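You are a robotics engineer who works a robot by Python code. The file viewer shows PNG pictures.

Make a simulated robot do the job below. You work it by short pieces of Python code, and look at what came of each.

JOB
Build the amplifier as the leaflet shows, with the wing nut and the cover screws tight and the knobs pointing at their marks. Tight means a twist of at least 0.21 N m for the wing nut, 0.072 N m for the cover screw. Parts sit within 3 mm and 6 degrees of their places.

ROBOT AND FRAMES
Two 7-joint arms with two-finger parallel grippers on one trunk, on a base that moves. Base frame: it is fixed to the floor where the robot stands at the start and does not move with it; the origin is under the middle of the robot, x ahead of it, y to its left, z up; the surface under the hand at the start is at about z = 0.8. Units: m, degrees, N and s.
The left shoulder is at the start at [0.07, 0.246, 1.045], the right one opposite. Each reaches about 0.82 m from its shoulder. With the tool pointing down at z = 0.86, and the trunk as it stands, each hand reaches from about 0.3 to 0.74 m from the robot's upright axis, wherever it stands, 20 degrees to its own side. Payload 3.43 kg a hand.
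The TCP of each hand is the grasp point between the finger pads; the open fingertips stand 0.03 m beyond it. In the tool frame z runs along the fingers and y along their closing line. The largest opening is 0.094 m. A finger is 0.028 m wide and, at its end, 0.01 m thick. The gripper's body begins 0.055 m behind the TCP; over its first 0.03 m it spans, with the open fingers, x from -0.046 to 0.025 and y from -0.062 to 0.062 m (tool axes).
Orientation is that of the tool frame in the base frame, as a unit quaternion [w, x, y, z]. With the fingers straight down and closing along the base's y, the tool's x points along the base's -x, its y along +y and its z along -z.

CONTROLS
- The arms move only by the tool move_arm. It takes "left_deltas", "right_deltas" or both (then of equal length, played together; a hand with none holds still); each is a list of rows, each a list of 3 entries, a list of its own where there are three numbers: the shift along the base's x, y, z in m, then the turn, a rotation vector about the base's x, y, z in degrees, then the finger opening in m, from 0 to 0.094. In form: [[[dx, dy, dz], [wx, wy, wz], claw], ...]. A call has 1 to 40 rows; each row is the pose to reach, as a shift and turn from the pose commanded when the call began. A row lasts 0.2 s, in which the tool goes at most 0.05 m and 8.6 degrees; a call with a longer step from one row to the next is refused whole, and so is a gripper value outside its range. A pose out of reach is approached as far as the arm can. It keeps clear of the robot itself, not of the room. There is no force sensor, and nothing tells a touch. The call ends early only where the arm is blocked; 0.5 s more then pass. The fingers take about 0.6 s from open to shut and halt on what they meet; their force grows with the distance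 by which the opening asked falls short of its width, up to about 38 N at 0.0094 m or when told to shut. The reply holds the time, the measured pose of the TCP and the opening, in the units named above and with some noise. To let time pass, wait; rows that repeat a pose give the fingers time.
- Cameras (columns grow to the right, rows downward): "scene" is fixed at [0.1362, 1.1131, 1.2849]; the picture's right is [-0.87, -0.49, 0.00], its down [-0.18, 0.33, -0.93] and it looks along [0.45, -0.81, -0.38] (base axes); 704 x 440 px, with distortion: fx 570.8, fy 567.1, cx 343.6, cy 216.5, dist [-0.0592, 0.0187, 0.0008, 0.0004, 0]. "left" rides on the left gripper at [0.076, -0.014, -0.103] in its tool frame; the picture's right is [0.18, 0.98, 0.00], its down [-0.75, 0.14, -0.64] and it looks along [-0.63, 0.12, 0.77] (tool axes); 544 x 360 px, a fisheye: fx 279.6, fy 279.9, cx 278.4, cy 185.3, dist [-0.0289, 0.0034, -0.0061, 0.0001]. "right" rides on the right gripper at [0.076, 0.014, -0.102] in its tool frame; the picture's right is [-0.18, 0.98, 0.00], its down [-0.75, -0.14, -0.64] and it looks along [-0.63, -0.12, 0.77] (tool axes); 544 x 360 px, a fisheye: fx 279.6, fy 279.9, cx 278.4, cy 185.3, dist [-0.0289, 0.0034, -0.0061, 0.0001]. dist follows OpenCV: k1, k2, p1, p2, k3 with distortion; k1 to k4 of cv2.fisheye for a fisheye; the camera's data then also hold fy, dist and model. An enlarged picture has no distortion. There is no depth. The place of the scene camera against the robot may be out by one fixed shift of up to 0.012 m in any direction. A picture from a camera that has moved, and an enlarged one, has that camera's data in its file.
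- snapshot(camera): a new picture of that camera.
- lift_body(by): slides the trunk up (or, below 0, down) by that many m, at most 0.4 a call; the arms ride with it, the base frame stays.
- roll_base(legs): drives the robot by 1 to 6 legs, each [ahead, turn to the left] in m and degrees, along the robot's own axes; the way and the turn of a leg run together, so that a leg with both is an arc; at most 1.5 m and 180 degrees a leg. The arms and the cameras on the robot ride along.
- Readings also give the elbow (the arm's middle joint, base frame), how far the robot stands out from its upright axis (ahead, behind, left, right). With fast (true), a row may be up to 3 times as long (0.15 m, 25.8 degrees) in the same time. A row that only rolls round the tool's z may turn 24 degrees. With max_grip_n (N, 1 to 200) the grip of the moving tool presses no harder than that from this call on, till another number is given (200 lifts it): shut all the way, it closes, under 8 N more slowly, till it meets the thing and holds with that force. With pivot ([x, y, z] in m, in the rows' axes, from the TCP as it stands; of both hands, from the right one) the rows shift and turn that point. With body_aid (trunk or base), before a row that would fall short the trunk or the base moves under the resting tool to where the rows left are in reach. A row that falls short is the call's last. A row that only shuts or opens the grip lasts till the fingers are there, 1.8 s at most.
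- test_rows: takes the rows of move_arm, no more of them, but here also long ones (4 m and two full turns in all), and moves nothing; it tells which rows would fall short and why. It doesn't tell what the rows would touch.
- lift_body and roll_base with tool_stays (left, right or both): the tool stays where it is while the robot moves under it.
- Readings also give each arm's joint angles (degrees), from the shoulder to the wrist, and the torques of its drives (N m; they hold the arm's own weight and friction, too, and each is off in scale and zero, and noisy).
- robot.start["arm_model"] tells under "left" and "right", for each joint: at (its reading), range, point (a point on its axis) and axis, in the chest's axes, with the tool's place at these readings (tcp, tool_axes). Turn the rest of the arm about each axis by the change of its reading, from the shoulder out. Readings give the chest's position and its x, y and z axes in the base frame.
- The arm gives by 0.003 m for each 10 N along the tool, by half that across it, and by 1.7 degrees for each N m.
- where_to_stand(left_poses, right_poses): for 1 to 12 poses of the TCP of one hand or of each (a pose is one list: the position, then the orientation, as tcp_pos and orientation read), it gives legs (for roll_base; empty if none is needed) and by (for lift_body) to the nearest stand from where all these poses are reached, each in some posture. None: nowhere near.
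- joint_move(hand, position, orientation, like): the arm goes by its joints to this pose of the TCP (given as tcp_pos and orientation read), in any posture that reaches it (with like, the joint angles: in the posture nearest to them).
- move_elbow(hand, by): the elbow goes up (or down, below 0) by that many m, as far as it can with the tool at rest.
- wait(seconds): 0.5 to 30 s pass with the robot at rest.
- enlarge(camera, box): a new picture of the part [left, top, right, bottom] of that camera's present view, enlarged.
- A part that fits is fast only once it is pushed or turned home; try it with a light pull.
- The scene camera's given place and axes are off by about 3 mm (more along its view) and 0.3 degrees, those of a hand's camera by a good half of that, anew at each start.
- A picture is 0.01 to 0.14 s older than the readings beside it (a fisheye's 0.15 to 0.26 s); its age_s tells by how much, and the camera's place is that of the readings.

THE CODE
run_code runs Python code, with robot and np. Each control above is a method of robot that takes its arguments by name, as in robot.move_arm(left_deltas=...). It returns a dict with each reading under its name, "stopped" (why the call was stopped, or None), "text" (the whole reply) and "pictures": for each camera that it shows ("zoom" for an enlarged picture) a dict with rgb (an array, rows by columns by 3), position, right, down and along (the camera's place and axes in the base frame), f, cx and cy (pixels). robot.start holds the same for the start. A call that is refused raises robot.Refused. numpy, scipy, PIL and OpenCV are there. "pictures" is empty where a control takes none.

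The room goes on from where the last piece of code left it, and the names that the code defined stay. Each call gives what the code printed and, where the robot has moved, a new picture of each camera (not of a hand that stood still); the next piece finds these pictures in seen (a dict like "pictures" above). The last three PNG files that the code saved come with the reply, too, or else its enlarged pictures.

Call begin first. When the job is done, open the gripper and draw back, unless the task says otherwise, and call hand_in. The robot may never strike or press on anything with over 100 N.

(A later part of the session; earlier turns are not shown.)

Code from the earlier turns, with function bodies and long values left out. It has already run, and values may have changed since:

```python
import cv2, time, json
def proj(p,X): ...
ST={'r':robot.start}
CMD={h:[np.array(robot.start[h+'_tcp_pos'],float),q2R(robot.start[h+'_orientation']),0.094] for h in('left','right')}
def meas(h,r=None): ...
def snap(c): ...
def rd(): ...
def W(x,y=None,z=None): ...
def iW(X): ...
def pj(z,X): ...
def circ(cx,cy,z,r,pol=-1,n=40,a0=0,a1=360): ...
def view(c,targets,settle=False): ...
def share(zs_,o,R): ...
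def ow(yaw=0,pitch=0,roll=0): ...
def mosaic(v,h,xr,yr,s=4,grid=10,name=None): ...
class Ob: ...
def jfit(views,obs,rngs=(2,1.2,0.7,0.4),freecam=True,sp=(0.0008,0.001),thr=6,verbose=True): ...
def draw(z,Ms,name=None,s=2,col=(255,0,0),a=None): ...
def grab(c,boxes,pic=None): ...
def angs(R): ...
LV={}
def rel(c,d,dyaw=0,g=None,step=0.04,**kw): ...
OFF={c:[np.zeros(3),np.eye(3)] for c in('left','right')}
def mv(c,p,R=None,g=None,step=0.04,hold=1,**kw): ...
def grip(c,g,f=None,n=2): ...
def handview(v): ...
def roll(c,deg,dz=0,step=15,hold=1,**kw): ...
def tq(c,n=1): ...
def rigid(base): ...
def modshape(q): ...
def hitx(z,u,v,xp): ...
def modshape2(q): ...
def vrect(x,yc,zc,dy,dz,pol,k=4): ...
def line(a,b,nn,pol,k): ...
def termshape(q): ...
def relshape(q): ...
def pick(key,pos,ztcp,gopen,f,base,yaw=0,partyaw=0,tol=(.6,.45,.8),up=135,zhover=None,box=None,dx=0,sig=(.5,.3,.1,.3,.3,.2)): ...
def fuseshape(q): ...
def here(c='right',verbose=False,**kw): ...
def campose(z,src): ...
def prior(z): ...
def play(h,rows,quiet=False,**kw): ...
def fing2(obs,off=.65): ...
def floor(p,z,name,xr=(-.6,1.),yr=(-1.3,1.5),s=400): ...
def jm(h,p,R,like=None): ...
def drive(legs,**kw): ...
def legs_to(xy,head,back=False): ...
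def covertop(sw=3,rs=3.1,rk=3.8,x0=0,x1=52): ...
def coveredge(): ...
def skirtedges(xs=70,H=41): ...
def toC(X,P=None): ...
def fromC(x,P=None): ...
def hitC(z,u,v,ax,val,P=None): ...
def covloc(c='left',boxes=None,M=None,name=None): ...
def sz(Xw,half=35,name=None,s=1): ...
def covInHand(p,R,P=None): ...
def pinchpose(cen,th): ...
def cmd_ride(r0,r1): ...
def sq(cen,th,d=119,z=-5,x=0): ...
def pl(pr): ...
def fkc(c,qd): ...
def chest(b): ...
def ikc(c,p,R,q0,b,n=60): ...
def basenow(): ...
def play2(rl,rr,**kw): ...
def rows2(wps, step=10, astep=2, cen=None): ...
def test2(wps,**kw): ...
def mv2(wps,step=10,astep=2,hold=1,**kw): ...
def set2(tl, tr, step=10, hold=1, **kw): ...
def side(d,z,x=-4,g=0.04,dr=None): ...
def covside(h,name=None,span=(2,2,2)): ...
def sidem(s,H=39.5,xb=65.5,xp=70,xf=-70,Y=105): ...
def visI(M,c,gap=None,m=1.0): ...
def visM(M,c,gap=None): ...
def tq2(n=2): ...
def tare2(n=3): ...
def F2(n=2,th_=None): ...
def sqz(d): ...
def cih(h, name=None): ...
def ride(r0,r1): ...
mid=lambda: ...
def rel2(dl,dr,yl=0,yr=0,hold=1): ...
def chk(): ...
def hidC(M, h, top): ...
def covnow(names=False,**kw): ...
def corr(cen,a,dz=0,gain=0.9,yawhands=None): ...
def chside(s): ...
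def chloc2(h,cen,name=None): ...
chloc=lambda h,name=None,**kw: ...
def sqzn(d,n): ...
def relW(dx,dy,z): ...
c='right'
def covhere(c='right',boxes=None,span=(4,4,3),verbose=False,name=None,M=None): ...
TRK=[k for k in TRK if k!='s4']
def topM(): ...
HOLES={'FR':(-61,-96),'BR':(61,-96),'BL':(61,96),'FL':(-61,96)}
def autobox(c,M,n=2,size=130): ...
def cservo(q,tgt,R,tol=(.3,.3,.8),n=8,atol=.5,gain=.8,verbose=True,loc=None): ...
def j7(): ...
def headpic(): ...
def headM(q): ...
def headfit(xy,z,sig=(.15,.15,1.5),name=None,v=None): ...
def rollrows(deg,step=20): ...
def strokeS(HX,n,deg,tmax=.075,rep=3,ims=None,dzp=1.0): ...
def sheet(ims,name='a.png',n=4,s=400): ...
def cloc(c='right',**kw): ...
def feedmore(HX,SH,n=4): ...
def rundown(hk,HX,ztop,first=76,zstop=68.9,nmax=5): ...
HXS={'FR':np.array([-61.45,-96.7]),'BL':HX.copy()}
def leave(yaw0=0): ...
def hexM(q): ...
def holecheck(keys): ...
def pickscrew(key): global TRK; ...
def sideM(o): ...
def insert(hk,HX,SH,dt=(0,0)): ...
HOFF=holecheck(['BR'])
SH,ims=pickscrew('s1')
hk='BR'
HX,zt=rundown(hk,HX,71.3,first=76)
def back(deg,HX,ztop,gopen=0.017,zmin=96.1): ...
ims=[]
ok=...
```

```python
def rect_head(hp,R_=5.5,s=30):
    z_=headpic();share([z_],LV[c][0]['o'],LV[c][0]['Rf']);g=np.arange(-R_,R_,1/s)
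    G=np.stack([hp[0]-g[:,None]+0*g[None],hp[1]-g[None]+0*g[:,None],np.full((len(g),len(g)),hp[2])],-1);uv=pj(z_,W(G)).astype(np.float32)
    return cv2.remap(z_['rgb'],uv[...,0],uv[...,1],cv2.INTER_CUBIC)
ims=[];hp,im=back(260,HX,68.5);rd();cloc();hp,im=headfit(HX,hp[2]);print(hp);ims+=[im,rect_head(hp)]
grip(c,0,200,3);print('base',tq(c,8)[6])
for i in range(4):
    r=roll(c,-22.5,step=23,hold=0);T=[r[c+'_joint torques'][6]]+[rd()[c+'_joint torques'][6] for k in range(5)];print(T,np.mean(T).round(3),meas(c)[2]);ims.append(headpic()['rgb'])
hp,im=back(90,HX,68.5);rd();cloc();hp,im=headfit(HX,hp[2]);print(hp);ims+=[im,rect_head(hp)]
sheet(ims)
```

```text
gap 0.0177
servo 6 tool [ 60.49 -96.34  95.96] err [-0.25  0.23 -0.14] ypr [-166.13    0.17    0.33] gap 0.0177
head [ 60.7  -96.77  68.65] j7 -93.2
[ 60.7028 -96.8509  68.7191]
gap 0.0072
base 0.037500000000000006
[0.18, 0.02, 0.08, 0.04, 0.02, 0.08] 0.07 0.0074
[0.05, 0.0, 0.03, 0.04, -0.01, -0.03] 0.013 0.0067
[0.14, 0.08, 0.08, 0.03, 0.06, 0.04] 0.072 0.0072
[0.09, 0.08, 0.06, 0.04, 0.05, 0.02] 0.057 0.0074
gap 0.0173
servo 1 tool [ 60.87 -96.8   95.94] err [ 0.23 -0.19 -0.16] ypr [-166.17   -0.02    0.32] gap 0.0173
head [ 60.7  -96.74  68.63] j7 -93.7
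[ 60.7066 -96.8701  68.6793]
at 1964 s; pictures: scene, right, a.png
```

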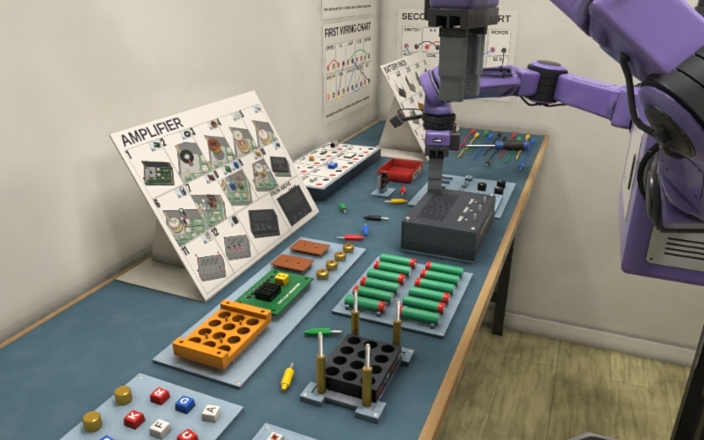

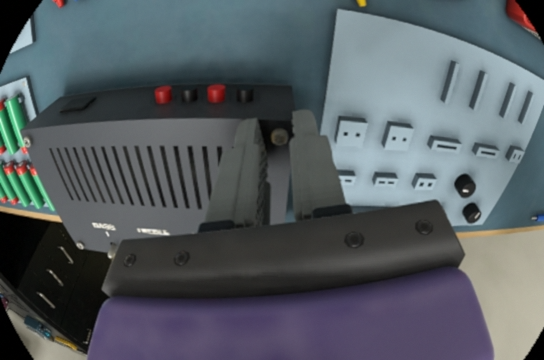

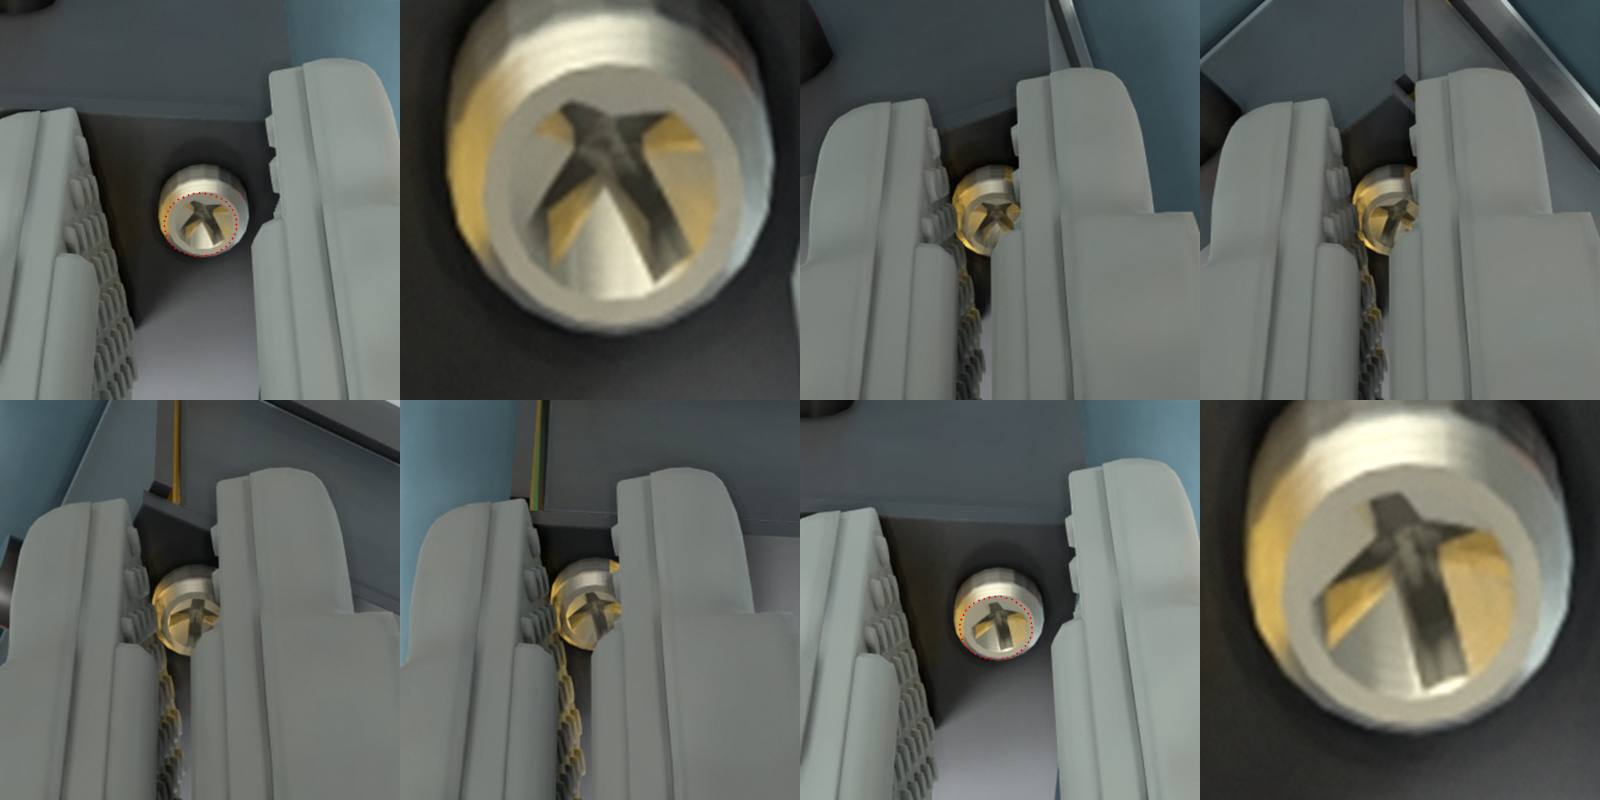

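```python
def rolls(n,deg=22.5):
    T=[]
    for i in range(n):
        r=roll(c,-deg,step=24,hold=0);T.append(r[c+'_joint torques'][6])
    return np.array(T)
ims=[rect_head(hp)]
rel(c,[0,0,1.5]);T0=rolls(11);print('free',T0,T0.mean().round(3))
for k in range(2):
    hp,im=back(247.5,HX,68.6,zmin=95.9);rd();cloc();hp,im=headfit(HX,hp[2]);print(hp);ims+=[rect_head(hp)]
    grip(c,0,200,3);T1=rolls(11);p,R=cloc();print('grip',T1,T1.mean().round(3),p.round(2),meas(c)[2])
hp,im=back(247.5,HX,68.6);rd();cloc();hp,im=headfit(HX,hp[2]);print(hp);ims+=[rect_head(hp)]
sheet(ims)
```

```text
free [0.04 0.02 0.07 0.05 0.03 0.03 0.02 0.03 0.03 0.05 0.04] 0.037
gap 0.0173
servo 2 tool [ 60.68 -96.57  95.67] err [-0.05  0.05 -0.23] ypr [-166.41    0.15    0.25] gap 0.0173
head [ 60.71 -96.89  68.72] j7 -93.3
[ 60.7025 -96.8814  68.642 ]
gap 0.0072
grip [0.15 0.1  0.16 0.12 0.1  0.14 0.17 0.11 0.09 0.1  0.13] 0.125 [ 59.44 -95.67  96.21] 0.0076
gap 0.0172
servo 9 tool [ 60.94 -96.26  96.22] err [0.19 0.33 0.32] ypr [-166.39    0.2     0.28] gap 0.0172
head [ 60.69 -96.79  68.65] j7 -93.0
[ 60.7194 -96.8521  68.7362]
gap 0.0074
grip [0.08 0.1  0.13 0.08 0.09 0.12 0.13 0.13 0.08 0.17 0.12] 0.112 [ 59.95 -96.54  96.18] 0.0075
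gap 0.0169
servo 5 tool [ 60.33 -96.35  95.85] err [-0.38  0.28 -0.25] ypr [-166.3     0.1     0.24] gap 0.0169
head [ 60.72 -96.86  68.71] j7 -93.3
[ 60.7173 -96.8934  68.7799]
at 2028 s; pictures: scene, a.png
```

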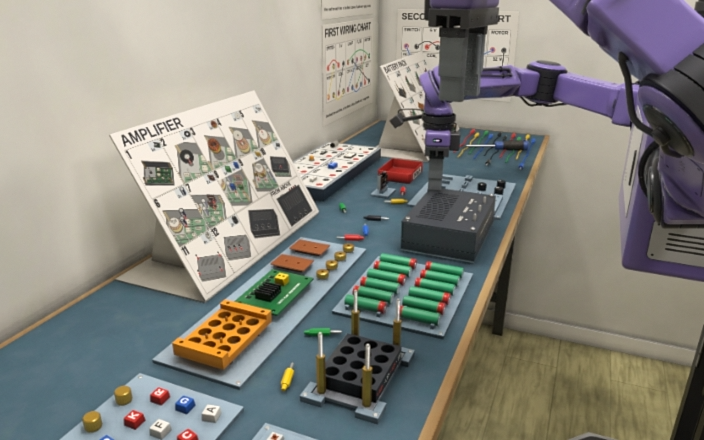

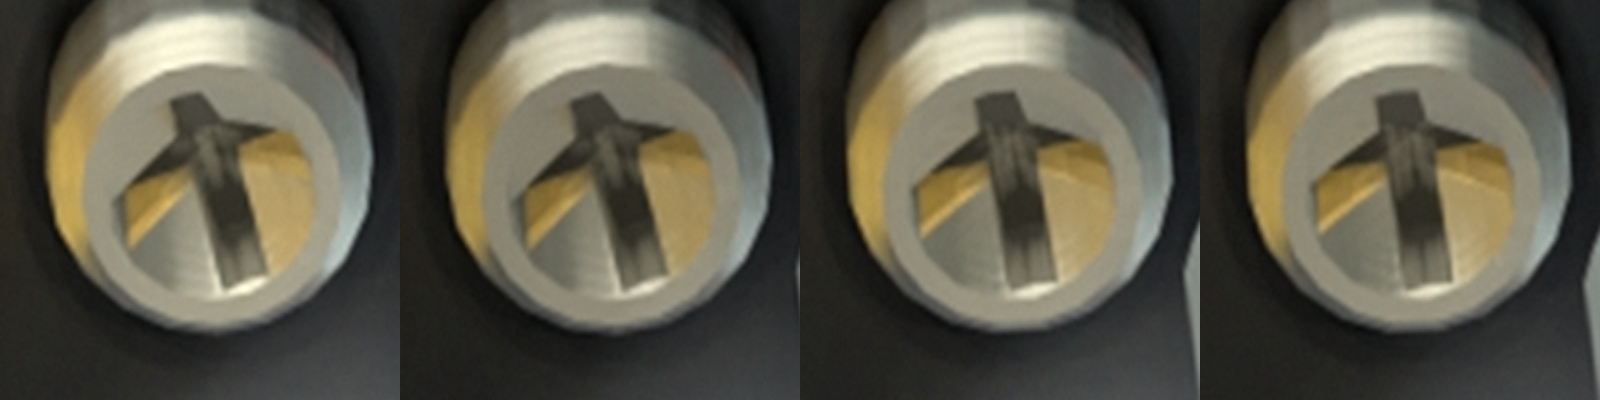

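```python
leave()
mv(c,[0,-200,200],ow(0),0.06);rd()
ims=[]
for k in HOLES:
    z=sz([*HXS[k],66],6);ims.append(z['rgb'][:, 132:572])
sheet(ims,'a.png',s=420)
def ring(q):return np.vstack([circ(q[0],q[1],q[2],3.6,-1,40)])
VS={k:[] for k in HOLES}
for pos in [(-20,-40),(-20,40),(60,-30),(60,30),(110,-10),(20,0)]:
    mv(c,[pos[0],pos[1],135],ow(0),0.09);rd();p,R=cloc(n=3,span=(4,4,3));pic=snap(c)
    for k in HOLES:
        X=np.r_[HXS[k],68.3];u,v=proj(pic,W(X))[0]
        if 30<u<514 and 12<v<240 and visI(circ(*X,5,0,12),c,m=1).all():
            z=grab(c,[[max(0,u-18),max(0,v-18),max(0,u-18)+36,max(0,v-18)+36]],pic)[0];share([z],LV[c][0]['o'],LV[c][0]['Rf']);VS[k].append(z)
ims=[]
for k in HOLES:
    ob=Ob(ring,np.r_[HXS[k],68.3],(1,1,1));jfit([[z] for z in VS[k]],{k:ob},freecam=False,rngs=(.6,.4,.25),thr=4);print(len(VS[k]))
    ims+=[draw(z,[ob.M()],s=1)/1.5 for z in VS[k]]
sheet(ims,'b.png',n=6,s=270)
```

```text
gap 0.0204
FR [-61.59 -96.98  68.07] n 145 inl 108
4
BR [ 60.51 -97.24  67.93] n 116 inl 94
3
BL [60.13 94.74 69.19] n 73 inl 46
3
FL [-61.36  94.98  68.27] n 80 inl 78
2
at 2045 s; pictures: scene, right, a.png, b.png
```

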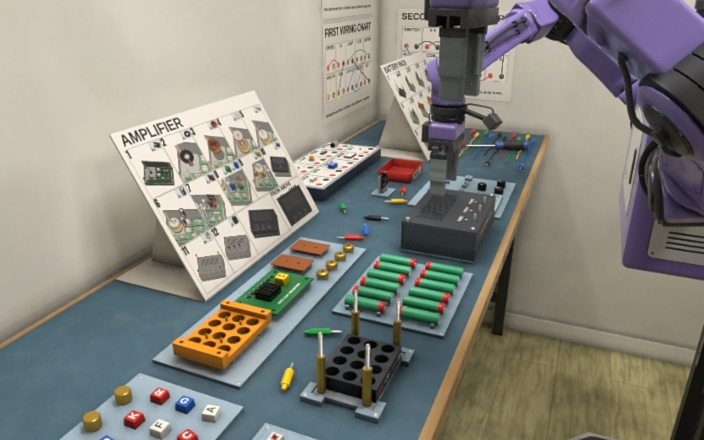

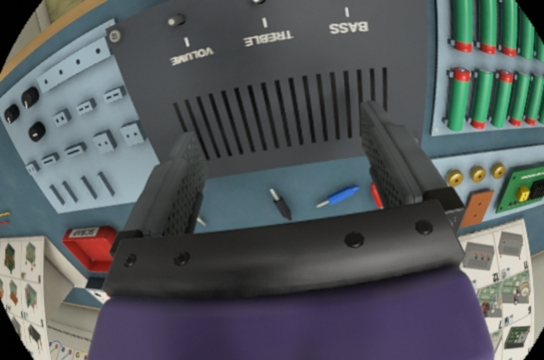

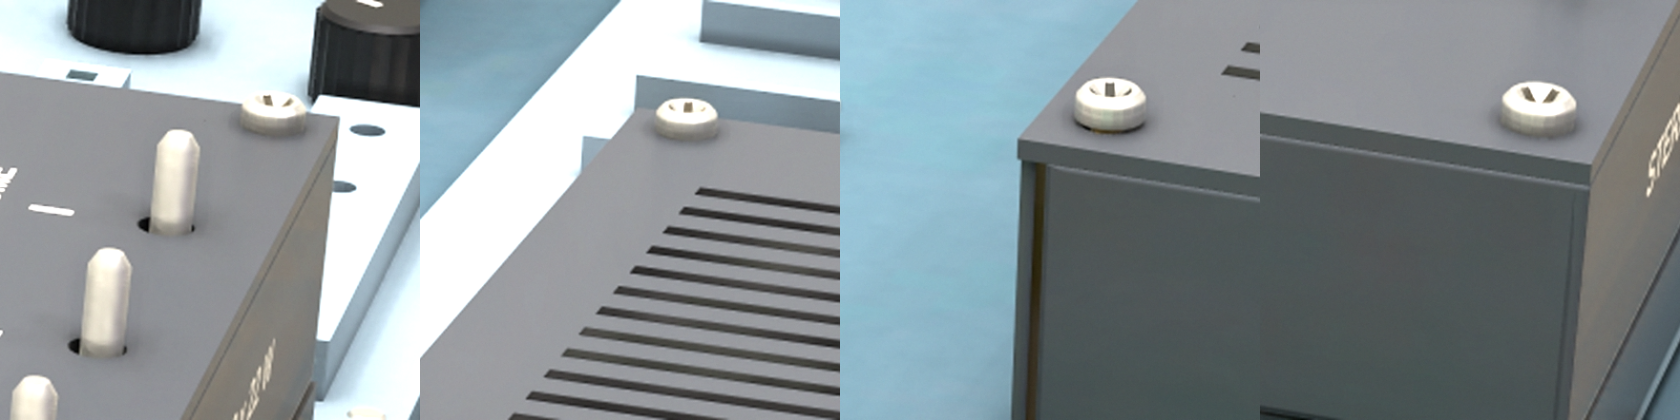

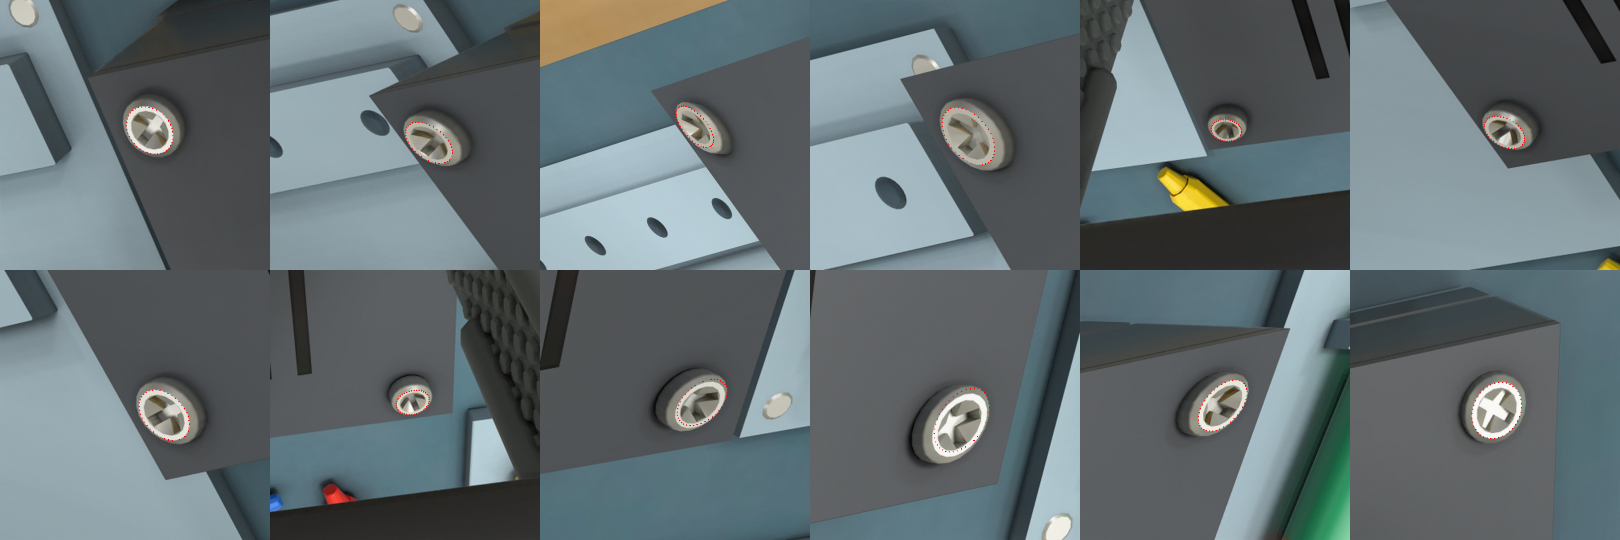

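```python
def atscrew(hk,yaw):
    HX=HXS[hk];p0=iW(CMD[c][0])+OFF[c][0]
    mv(c,[p0[0],p0[1],130],None,step=.02);mv(c,[*HX,125],ow(0),0.017,step=.03);rd();cloc(span=(4,4,3));mv(c,[*HX,106],None,step=.01);rd();cloc();mv(c,[*HX,104],None)
    r=roll(c,yaw,step=20);assert not r['stopped'];rd();cloc();return lower(HX)
def lower(HX,z=96.0):
    yaw=angs(CMD[c][1])[0];p=iW(CMD[c][0])+OFF[c][0]
    if p[2]>99:cservo(np.array([0,0,-29.]),np.r_[HX,p[2]-29],ow(yaw),tol=(.8,.8,2),atol=.7,verbose=False);mv(c,[*HX,97.5],None,step=.004);rd()
    for k in range(3):
        p,R,e=cservo(np.array([0,0,-29.]),np.r_[HX,z-29],ow(yaw),tol=(.45,.45,.3),atol=.7,n=10,verbose=False)
        if (abs(e)<[.5,.5,.35]).all():break
    print('at',p.round(2),e.round(2),'j7',j7());return rect_head(np.r_[HX,68.05])
def again(HX,deg=247.5):
    grip(c,0.017,None,3);assert meas(c)[2]>.015;rel(c,[0,0,1.5]);r=roll(c,deg,step=20);assert not r['stopped'];rd();cloc();return lower(HX)
def tighten(hk,yaw,n):
    ims=[atscrew(hk,yaw)]
    for k in range(n):
        grip(c,0,200,3);T=rolls(11);p,R=cloc();print('grip',T,T.mean().round(3),p.round(2),meas(c)[2]);ims.append(again(HXS[hk]))
    return ims
HXS['FR']=np.array([-61.55,-96.8])
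ims=tighten('FR',194,3);sheet(ims)
```

```text
at [-61.95 -96.91  96.27] [-0.37 -0.31  0.27] j7 -80.5
gap 0.0071
grip [0.03 0.06 0.13 0.14 0.16 0.04 0.18 0.13 0.16 0.13 0.18] 0.122 [-62.29 -96.01  96.26] 0.0071
gap 0.0175
at [-61.32 -96.42  95.81] [ 0.24  0.23 -0.19] j7 -80.3
gap 0.0074
grip [0.11 0.12 0.15 0.11 0.08 0.13 0.15 0.14 0.07 0.12 0.18] 0.124 [-62.53 -95.8   96.28] 0.0073
gap 0.0172
at [-61.78 -96.34  95.94] [-0.33  0.34 -0.06] j7 -80.1
gap 0.0076
grip [0.07 0.12 0.12 0.14 0.09 0.12 0.12 0.12 0.07 0.14 0.16] 0.115 [-62.27 -96.1   96.3 ] 0.0072
gap 0.017
at [-61.8  -96.76  95.87] [-0.29 -0.1  -0.13] j7 -79.8
at 2138 s; pictures: scene, right, a.png
```

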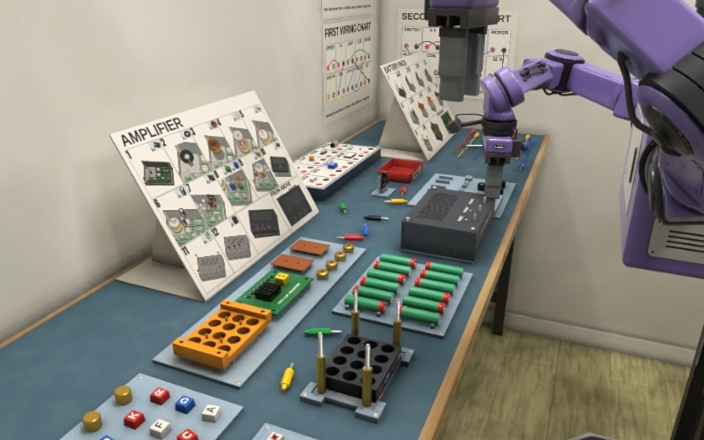

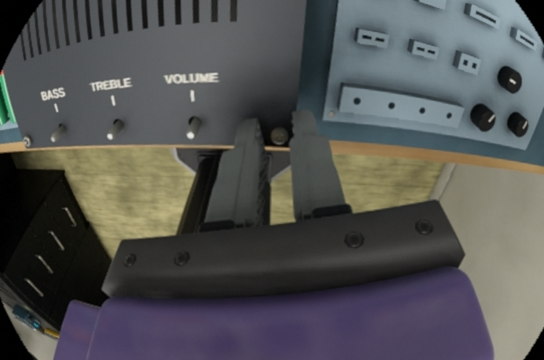

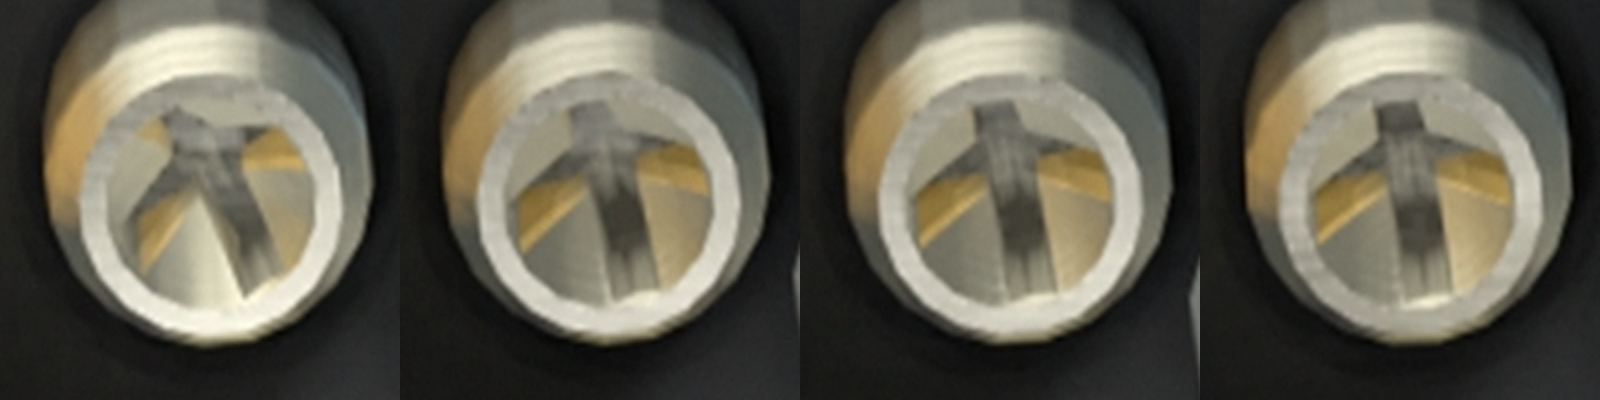

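```python
def slow(n,rate,rowsn=4):
    T=[];dt=[]
    for i in range(n):
        t0=ST['r']['t'];r=roll(c,-rate*rowsn,step=rate+1e-6,hold=0);T.append(r[c+'_joint torques'][6]);dt.append(r['t']-t0)
    print('rate',rate,np.array(T),np.mean(T).round(3),np.mean(dt).round(2));return np.mean(T)
grip(c,0,200,3)
for rate in(0.3,0.7,1.5,3):slow(6,rate)
grip(c,0.017,None,3);rel(c,[0,0,1.5])
for rate in(0.3,0.7,1.5):slow(6,rate)
```

```text
gap 0.0075
rate 0.3 [0.1  0.1  0.11 0.11 0.13 0.17] 0.12 1.12
rate 0.7 [0.13 0.12 0.12 0.11 0.11 0.11] 0.117 1.2
rate 1.5 [0.12 0.16 0.13 0.04 0.1  0.11] 0.11 1.18
rate 3 [0.12 0.11 0.12 0.07 0.17 0.07] 0.11 1.35
gap 0.0172
rate 0.3 [0.01 0.05 0.05 0.04 0.02 0.08] 0.042 1.13
rate 0.7 [0.05 0.07 0.04 0.04 0.07 0.01] 0.047 1.17
rate 1.5 [0.05 0.05 0.07 0.04 0.04 0.05] 0.05 1.23
at 2191 s; pictures: scene, right
```

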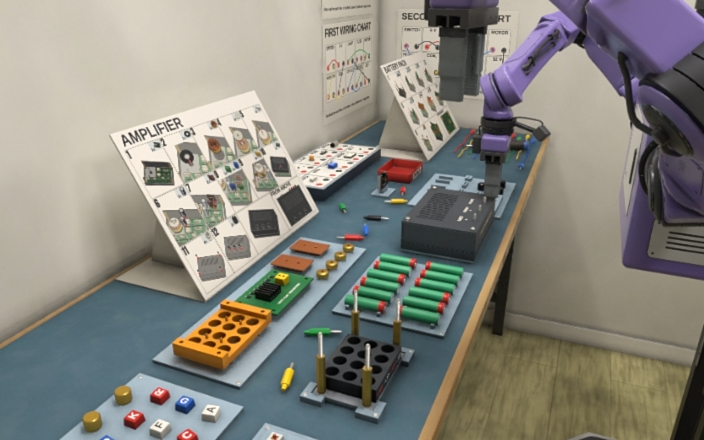

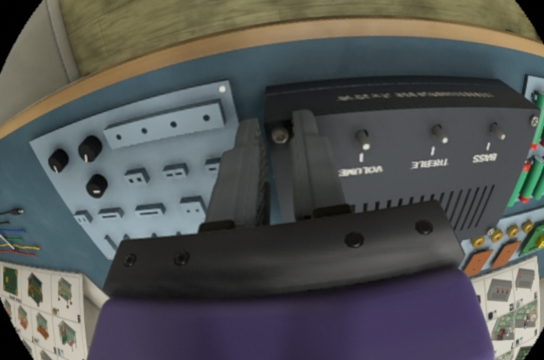

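```python
rel(c,[0,0,30],step=.01);roll(c,-angs(CMD[c][1])[0],step=20)
hk='FL';HXS[hk]=np.array([-61.7,95.1]);HX=HXS[hk]
ims=[atscrew(hk,215)]
def inh(R_=4.2,s=32):
    # head top rectified in the hand's frame (up = away from the camera side)
    z_=headpic();vv=handview([z_])[0];g=np.arange(-R_,R_,1/s)
    G=np.stack([g[:,None]+0*g[None],g[None]+0*g[:,None],np.full((len(g),len(g)),-27.9)],-1);uv=pj(vv,W(G)).astype(np.float32)
    return cv2.remap(z_['rgb'],uv[...,0],uv[...,1],cv2.INTER_CUBIC)
def lab(im,t):im=np.ascontiguousarray(im).copy();cv2.putText(im,t,(4,22),0,.7,(170,0,0),2);return im
grip(c,0,200,3);rd();ims=[lab(inh(),'0')];LOG=[]
for i in range(17):
    T=[roll(c,-5,step=5,hold=0)[c+'_joint torques'][6] for k in range(3)];LOG.append(np.mean(T));ims.append(lab(inh(),'%d %.3f'%(15*i+15,np.mean(T))))
print(np.round(LOG,3));p,R=cloc();print(p);sheet(ims,n=6,s=270)
```

```text
at [-61.77  94.71  96.11] [-0.11 -0.44  0.11] j7 -78.7
gap 0.0071
[0.063 0.057 0.047 0.063 0.08  0.1   0.133 0.163 0.1   0.117 0.113 0.12  0.083 0.117 0.16  0.073 0.13 ]
[-64.144   96.9439  97.2273]
at 2253 s; pictures: scene, right, a.png
```

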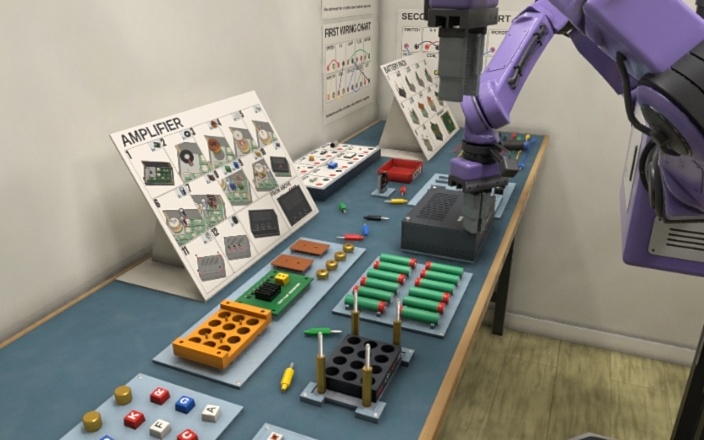

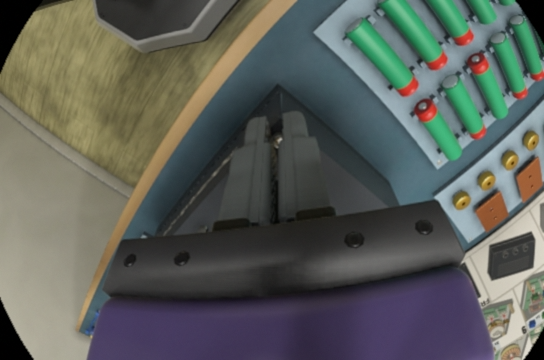

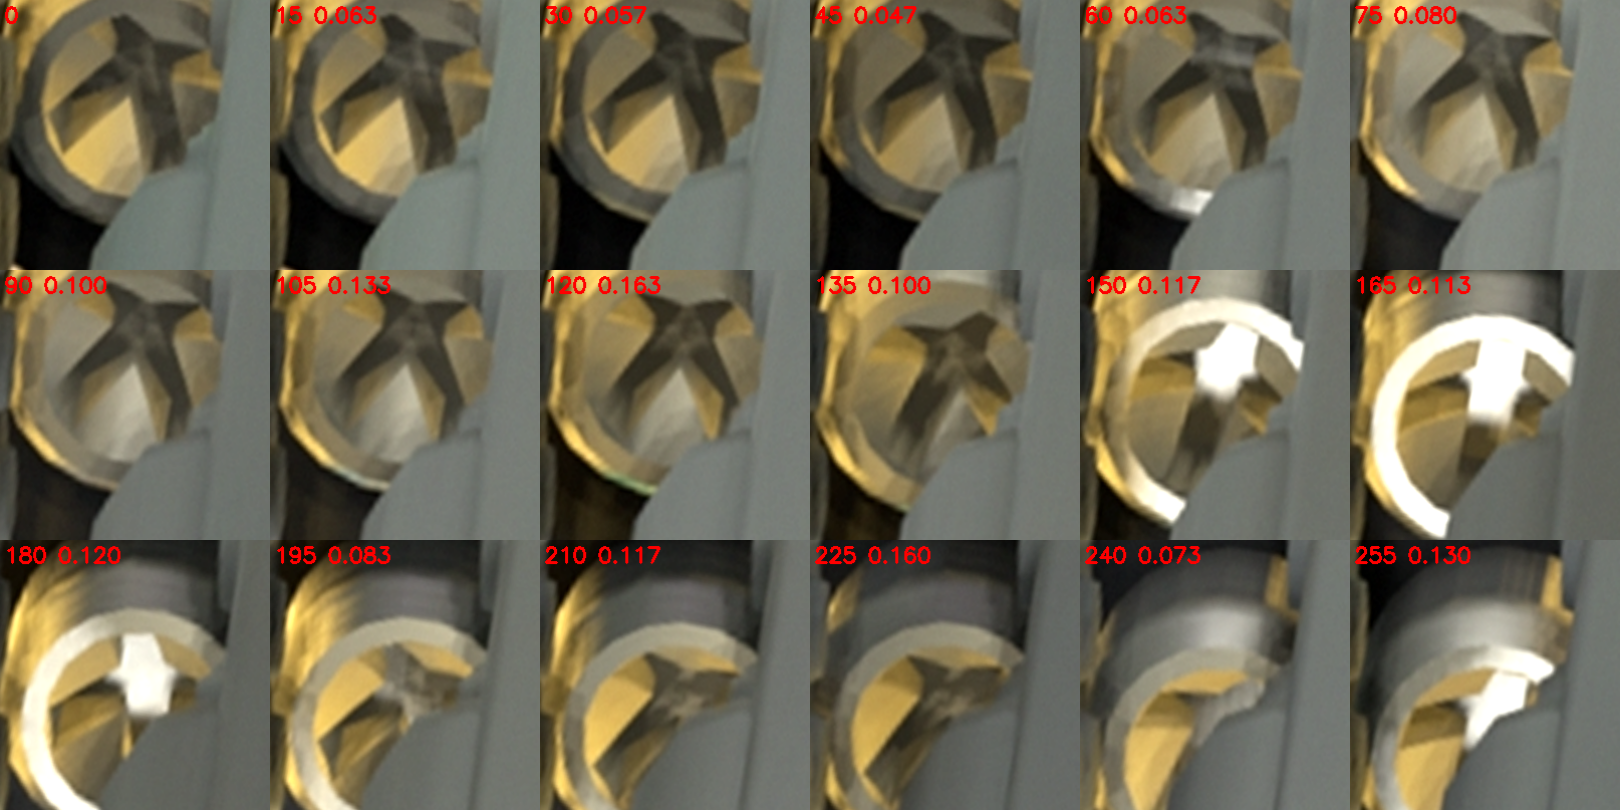

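```python
ims=[again(HX,255)]
for k in range(2):
    grip(c,0,200,3);T=rolls(11);print('grip',T,T.mean().round(3),meas(c)[2]);ims.append(again(HX,247.5 if k==0 else 226.5))
leave()
hk='BL';HXS[hk]=np.array([60.3,95.2]);HX=HXS[hk]
ims2=tighten('BL',194,4);sheet(ims+ims2)
```

```text
gap 0.0173
at [-61.22  94.92  95.81] [ 0.41 -0.03 -0.19] j7 -78.5
gap 0.0076
grip [ 0.06  0.14  0.04  0.13  0.12  0.13  0.06  0.16  0.11  0.18 -0.04] 0.099 0.0073
gap 0.0171
at [-61.85  95.09  96.2 ] [-0.23  0.11  0.2 ] j7 -78.6
gap 0.0073
grip [0.12 0.16 0.09 0.15 0.12 0.13 0.11 0.13 0.15 0.11 0.13] 0.127 0.0075
gap 0.0175
at [-61.81  94.85  96.08] [-0.16 -0.21  0.08] j7 -60.2
gap 0.0205
at [60.34 95.41 95.83] [-0.06  0.22 -0.17] j7 -83.2
gap 0.0075
grip [0.   0.07 0.08 0.04 0.03 0.05 0.01 0.03 0.06 0.02 0.06] 0.041 [60.78 95.04 96.45] 0.0075
gap 0.0172
at [60.1  94.95 95.72] [-0.13 -0.2  -0.28] j7 -82.8
gap 0.0077
grip [0.06 0.08 0.11 0.14 0.15 0.13 0.11 0.12 0.19 0.08 0.13] 0.118 [59.81 96.23 96.45] 0.0073
gap 0.0173
at [60.29 94.79 95.75] [-0.07 -0.43 -0.25] j7 -82.7
gap 0.0074
grip [0.12 0.14 0.19 0.1  0.09 0.11 0.16 0.13 0.09 0.13 0.18] 0.131 [60.38 95.53 96.49] 0.0076
gap 0.0173
at [60.26 95.28 96.01] [-0.15  0.06  0.01] j7 -82.5
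gap 0.0075
grip [0.07 0.14 0.15 0.11 0.06 0.13 0.16 0.13 0.1  0.12 0.17] 0.122 [59.67 96.26 96.43] 0.0073
gap 0.0172
at [60.17 95.47 96.25] [-0.18  0.26  0.25] j7 -82.4
at 2415 s; pictures: scene, right, a.png
```

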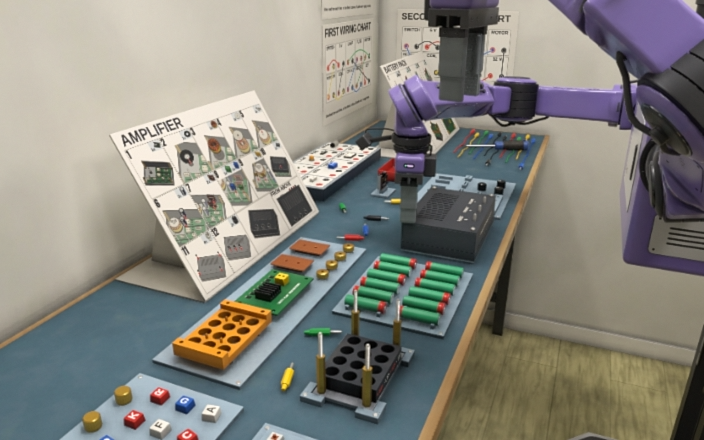

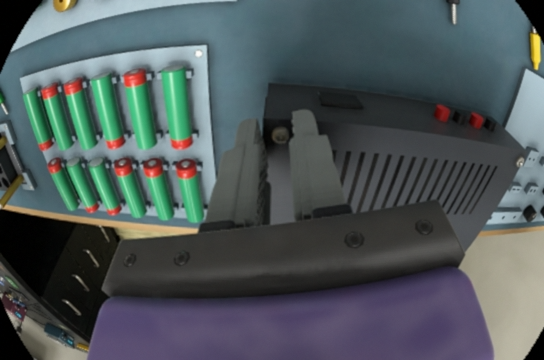

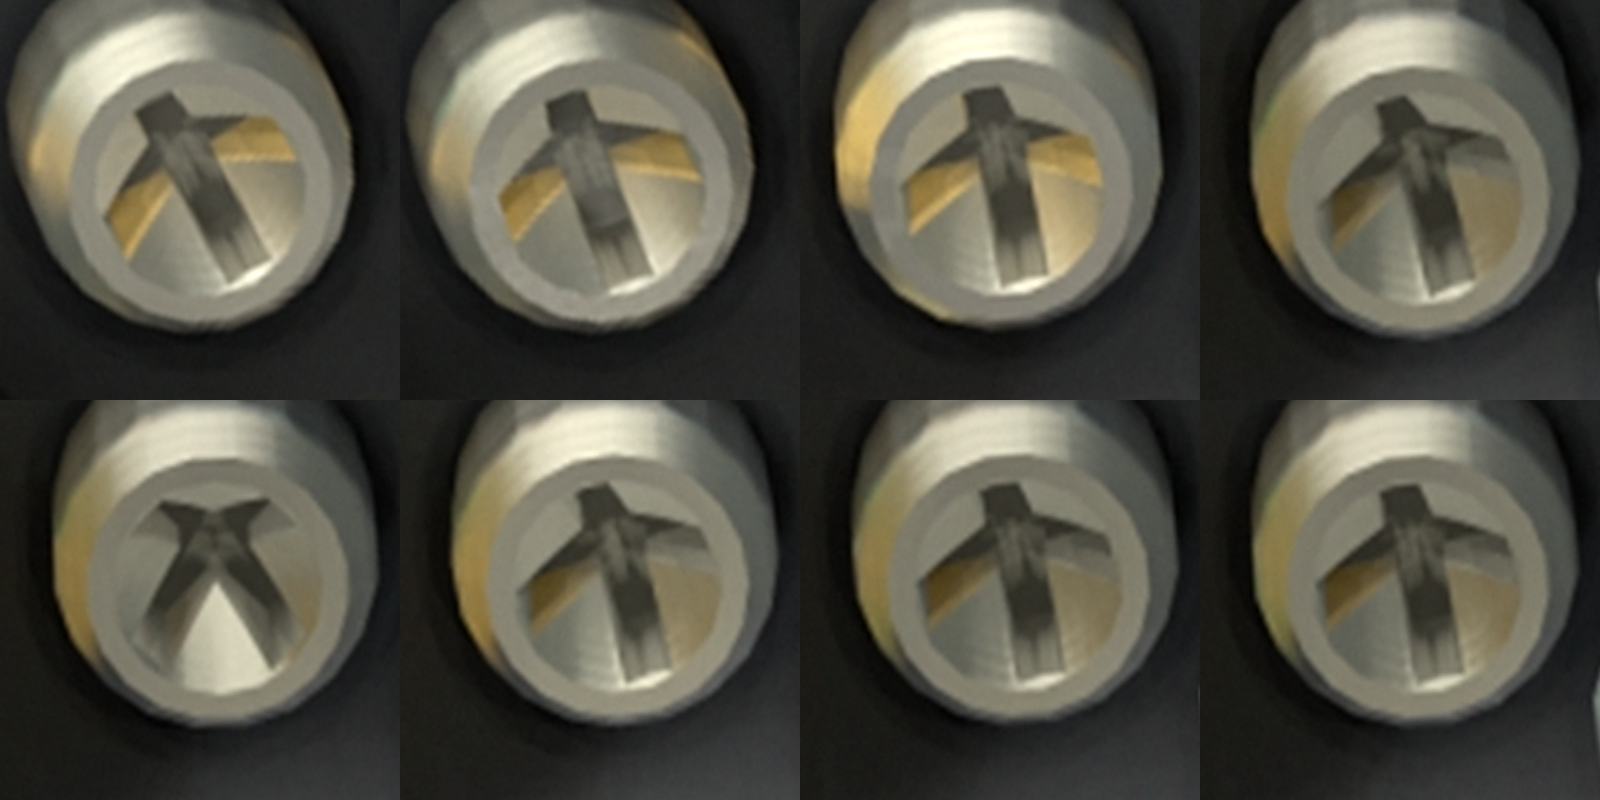

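```python
leave()
mv(c,[60,96,150],None);VK=[]
for pos,yw in [((-10,-290,95),0),((20,-330,95),0),((-50,-260,95),0)]:
    mv(c,[pos[0],pos[1],150],ow(yw),0.09);mv(c,pos,None);rd();here(c,keys=TRK);p,R=here(c,keys=TRK,verbose=True)
    v=view(c,[([x,y,18],18) for x,y in[(-52.2,-276.1),(-49.2,-331.7),(-10,-297)]]);share(v,LV[c][0]['o'],LV[c][0]['Rf']);VK.append(v)
sheet([z['rgb']/1.2 for v in VK for z in v],n=3,s=400)
mosaic(VK[0],15,(-80,60),(-380,-220),s=6,name='b.png');
```

```text
gap 0.0205
loc n 731 inl 731 med 0.16 d mm [ 1.   -0.4  -0.69] deg [ 0.06 -0.07  0.03]
  tool [  -9.42 -288.47   95.63] ypr [ 0.    0.15 -0.12] | cmd [ -10.94 -287.88   95.11] | read [ -11.6 -288.2   95.6] gap 0.0902
loc n 649 inl 648 med 0.15 d mm [ 0.69  0.88 -0.91] deg [ 0.08 -0.1   0.02]
  tool [  19.   -330.23   93.18] ypr [ 0.01  0.17 -0.14] | cmd [  18.48 -329.41   94.48] | read [  18.4 -330.1   93.3] gap 0.0902
loc n 477 inl 477 med 0.17 d mm [ 0.29 -1.34 -0.09] deg [0.01 0.05 0.05]
  tool [ -49.86 -260.09   98.29] ypr [-0.02 -0.4   0.15] | cmd [ -50.52 -259.18   96.3 ] | read [ -51.7 -260.    98.4] gap 0.0902
at 2430 s; pictures: scene, right, a.png, b.png
```

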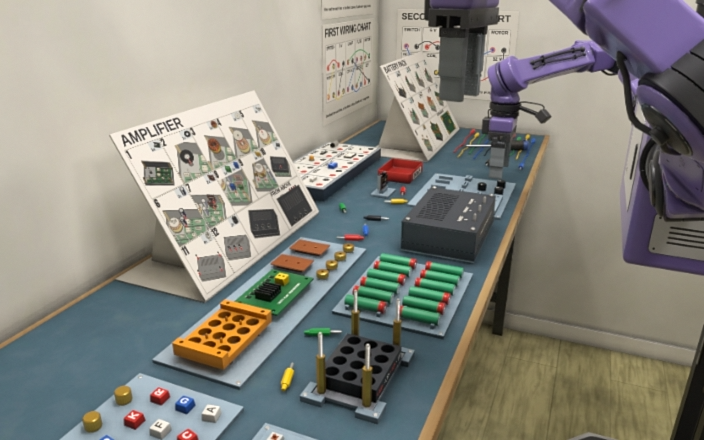

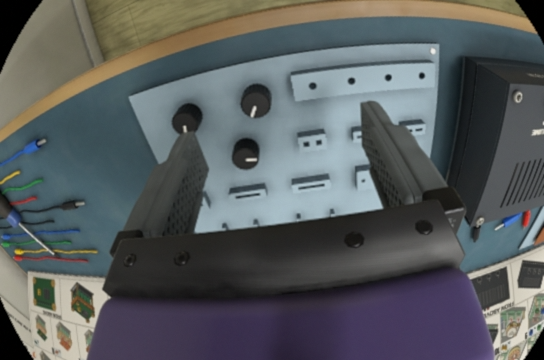

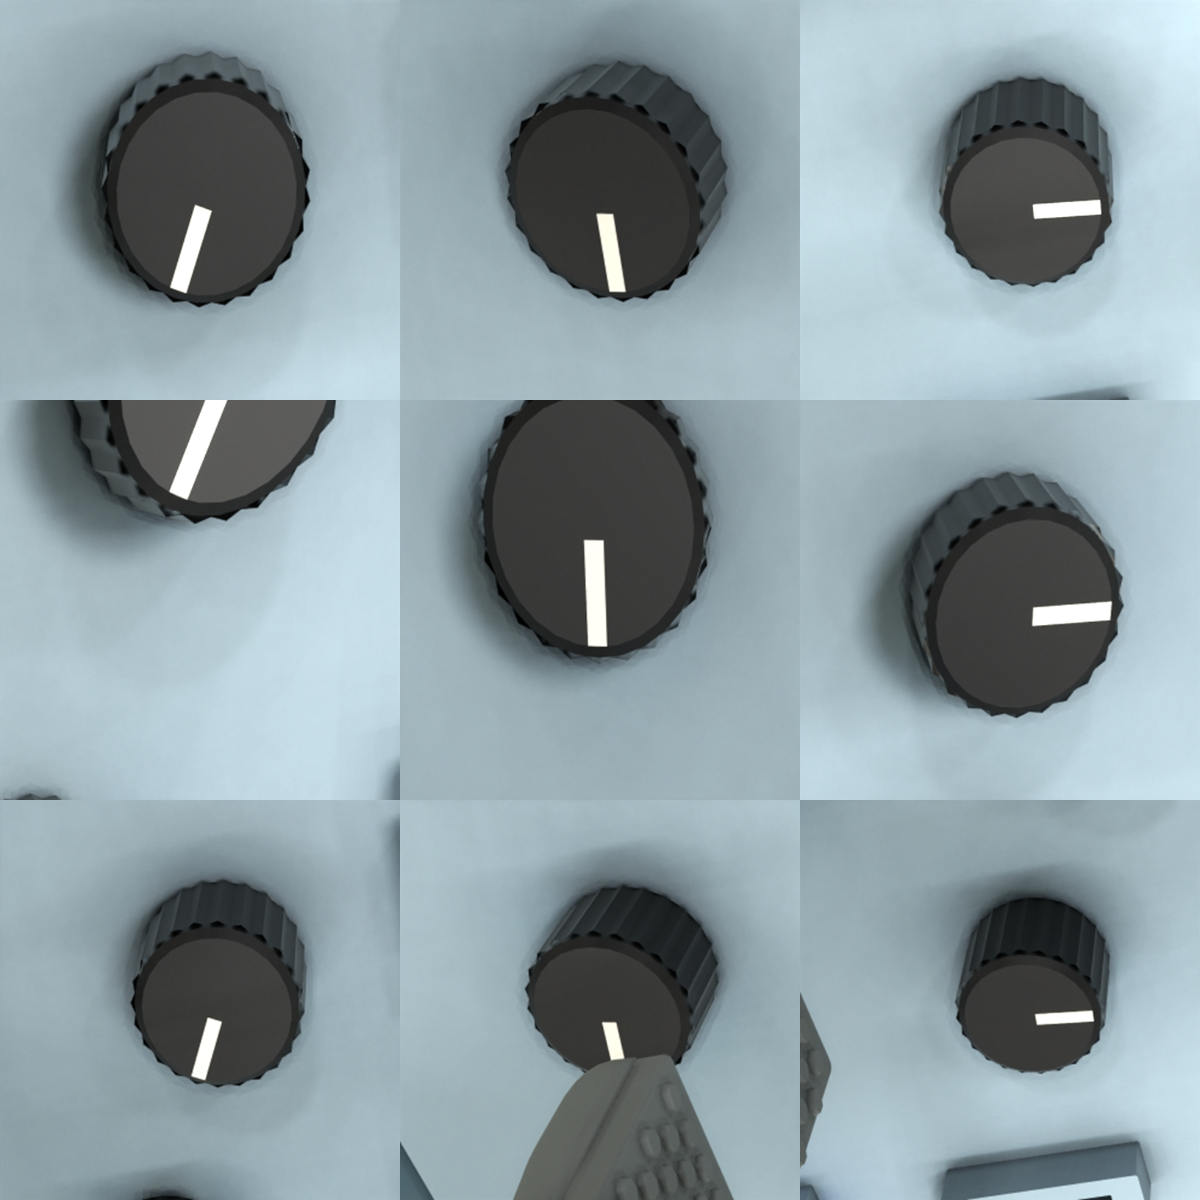

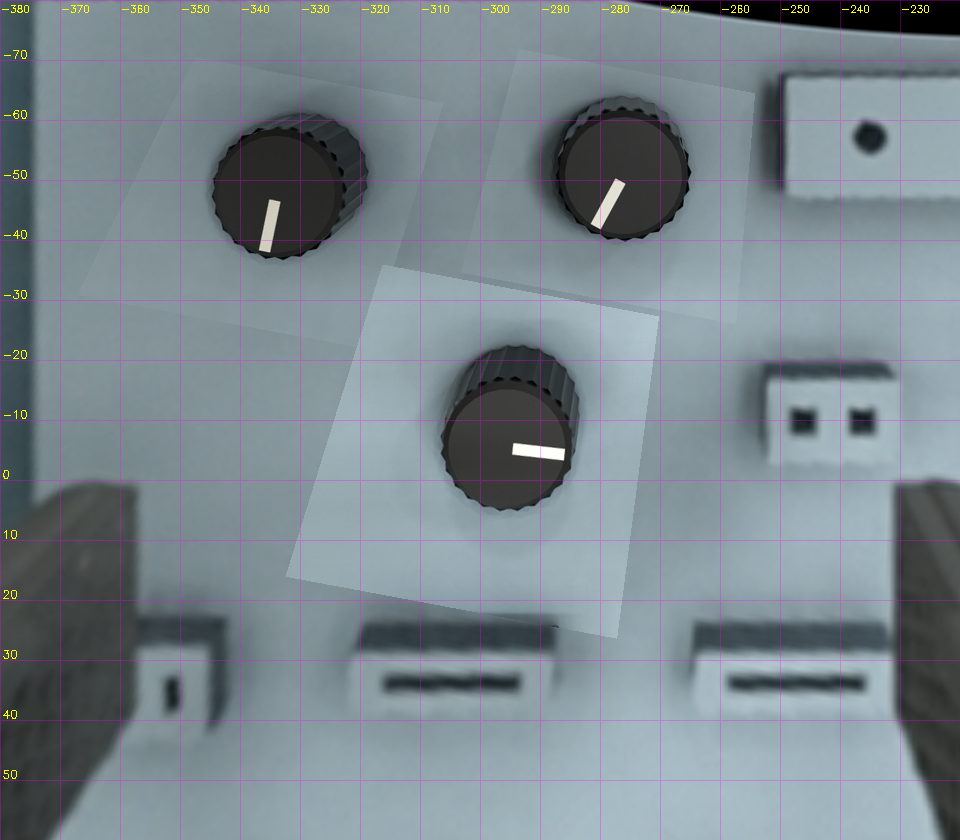

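```python
def knobM(r=9.5,r0=1.0,r1=9.3,w=1.8):
    return np.vstack([circ(0,0,0,r,-1,48,12,348),line([r0,w/2,0],[r1,w/2,0],[0,1,0],-1,14),line([r0,-w/2,0],[r1,-w/2,0],[0,-1,0],-1,14),line([r0,-w/2,0],[r0,w/2,0],[-1,0,0],-1,5),line([r1,-w/2,0],[r1,w/2,0],[1,0,0],-1,5)])
KN={}
for i,(k,p0) in enumerate([('k1',[-52.2,-276.1,21,-29]),('k2',[-49.2,-331.7,21,-11]),('k3',[-8,-295.3,21,84])]):
    ob=Ob(lambda q:rigid(knobM(*q[4:]))(np.r_[q[:4],0,0]),np.r_[p0,9.5,1,9.3,1.8],(2,2,1,4,.5,.5,.5,.3))
    jfit([[v[i]] for v in VK],{k:ob},freecam=False,rngs=(1,.6,.4,.25),thr=2.5);KN[k]=ob
sheet([draw(v[i],[KN[k].M()],s=1) for v in VK for i,k in enumerate(KN)],n=3,s=400)
```

```text
k1 [ -52.17 -276.1    22.16  -28.65    9.34    1.      9.32    1.83] n 211 inl 208
k2 [ -49.17 -331.71   22.16  -11.75    9.34    1.      9.32    1.84] n 210 inl 202
k3 [  -8.57 -294.81   22.15   83.18    9.35    0.99    9.33    1.85] n 229 inl 223
at 2430 s; pictures: a.png
```

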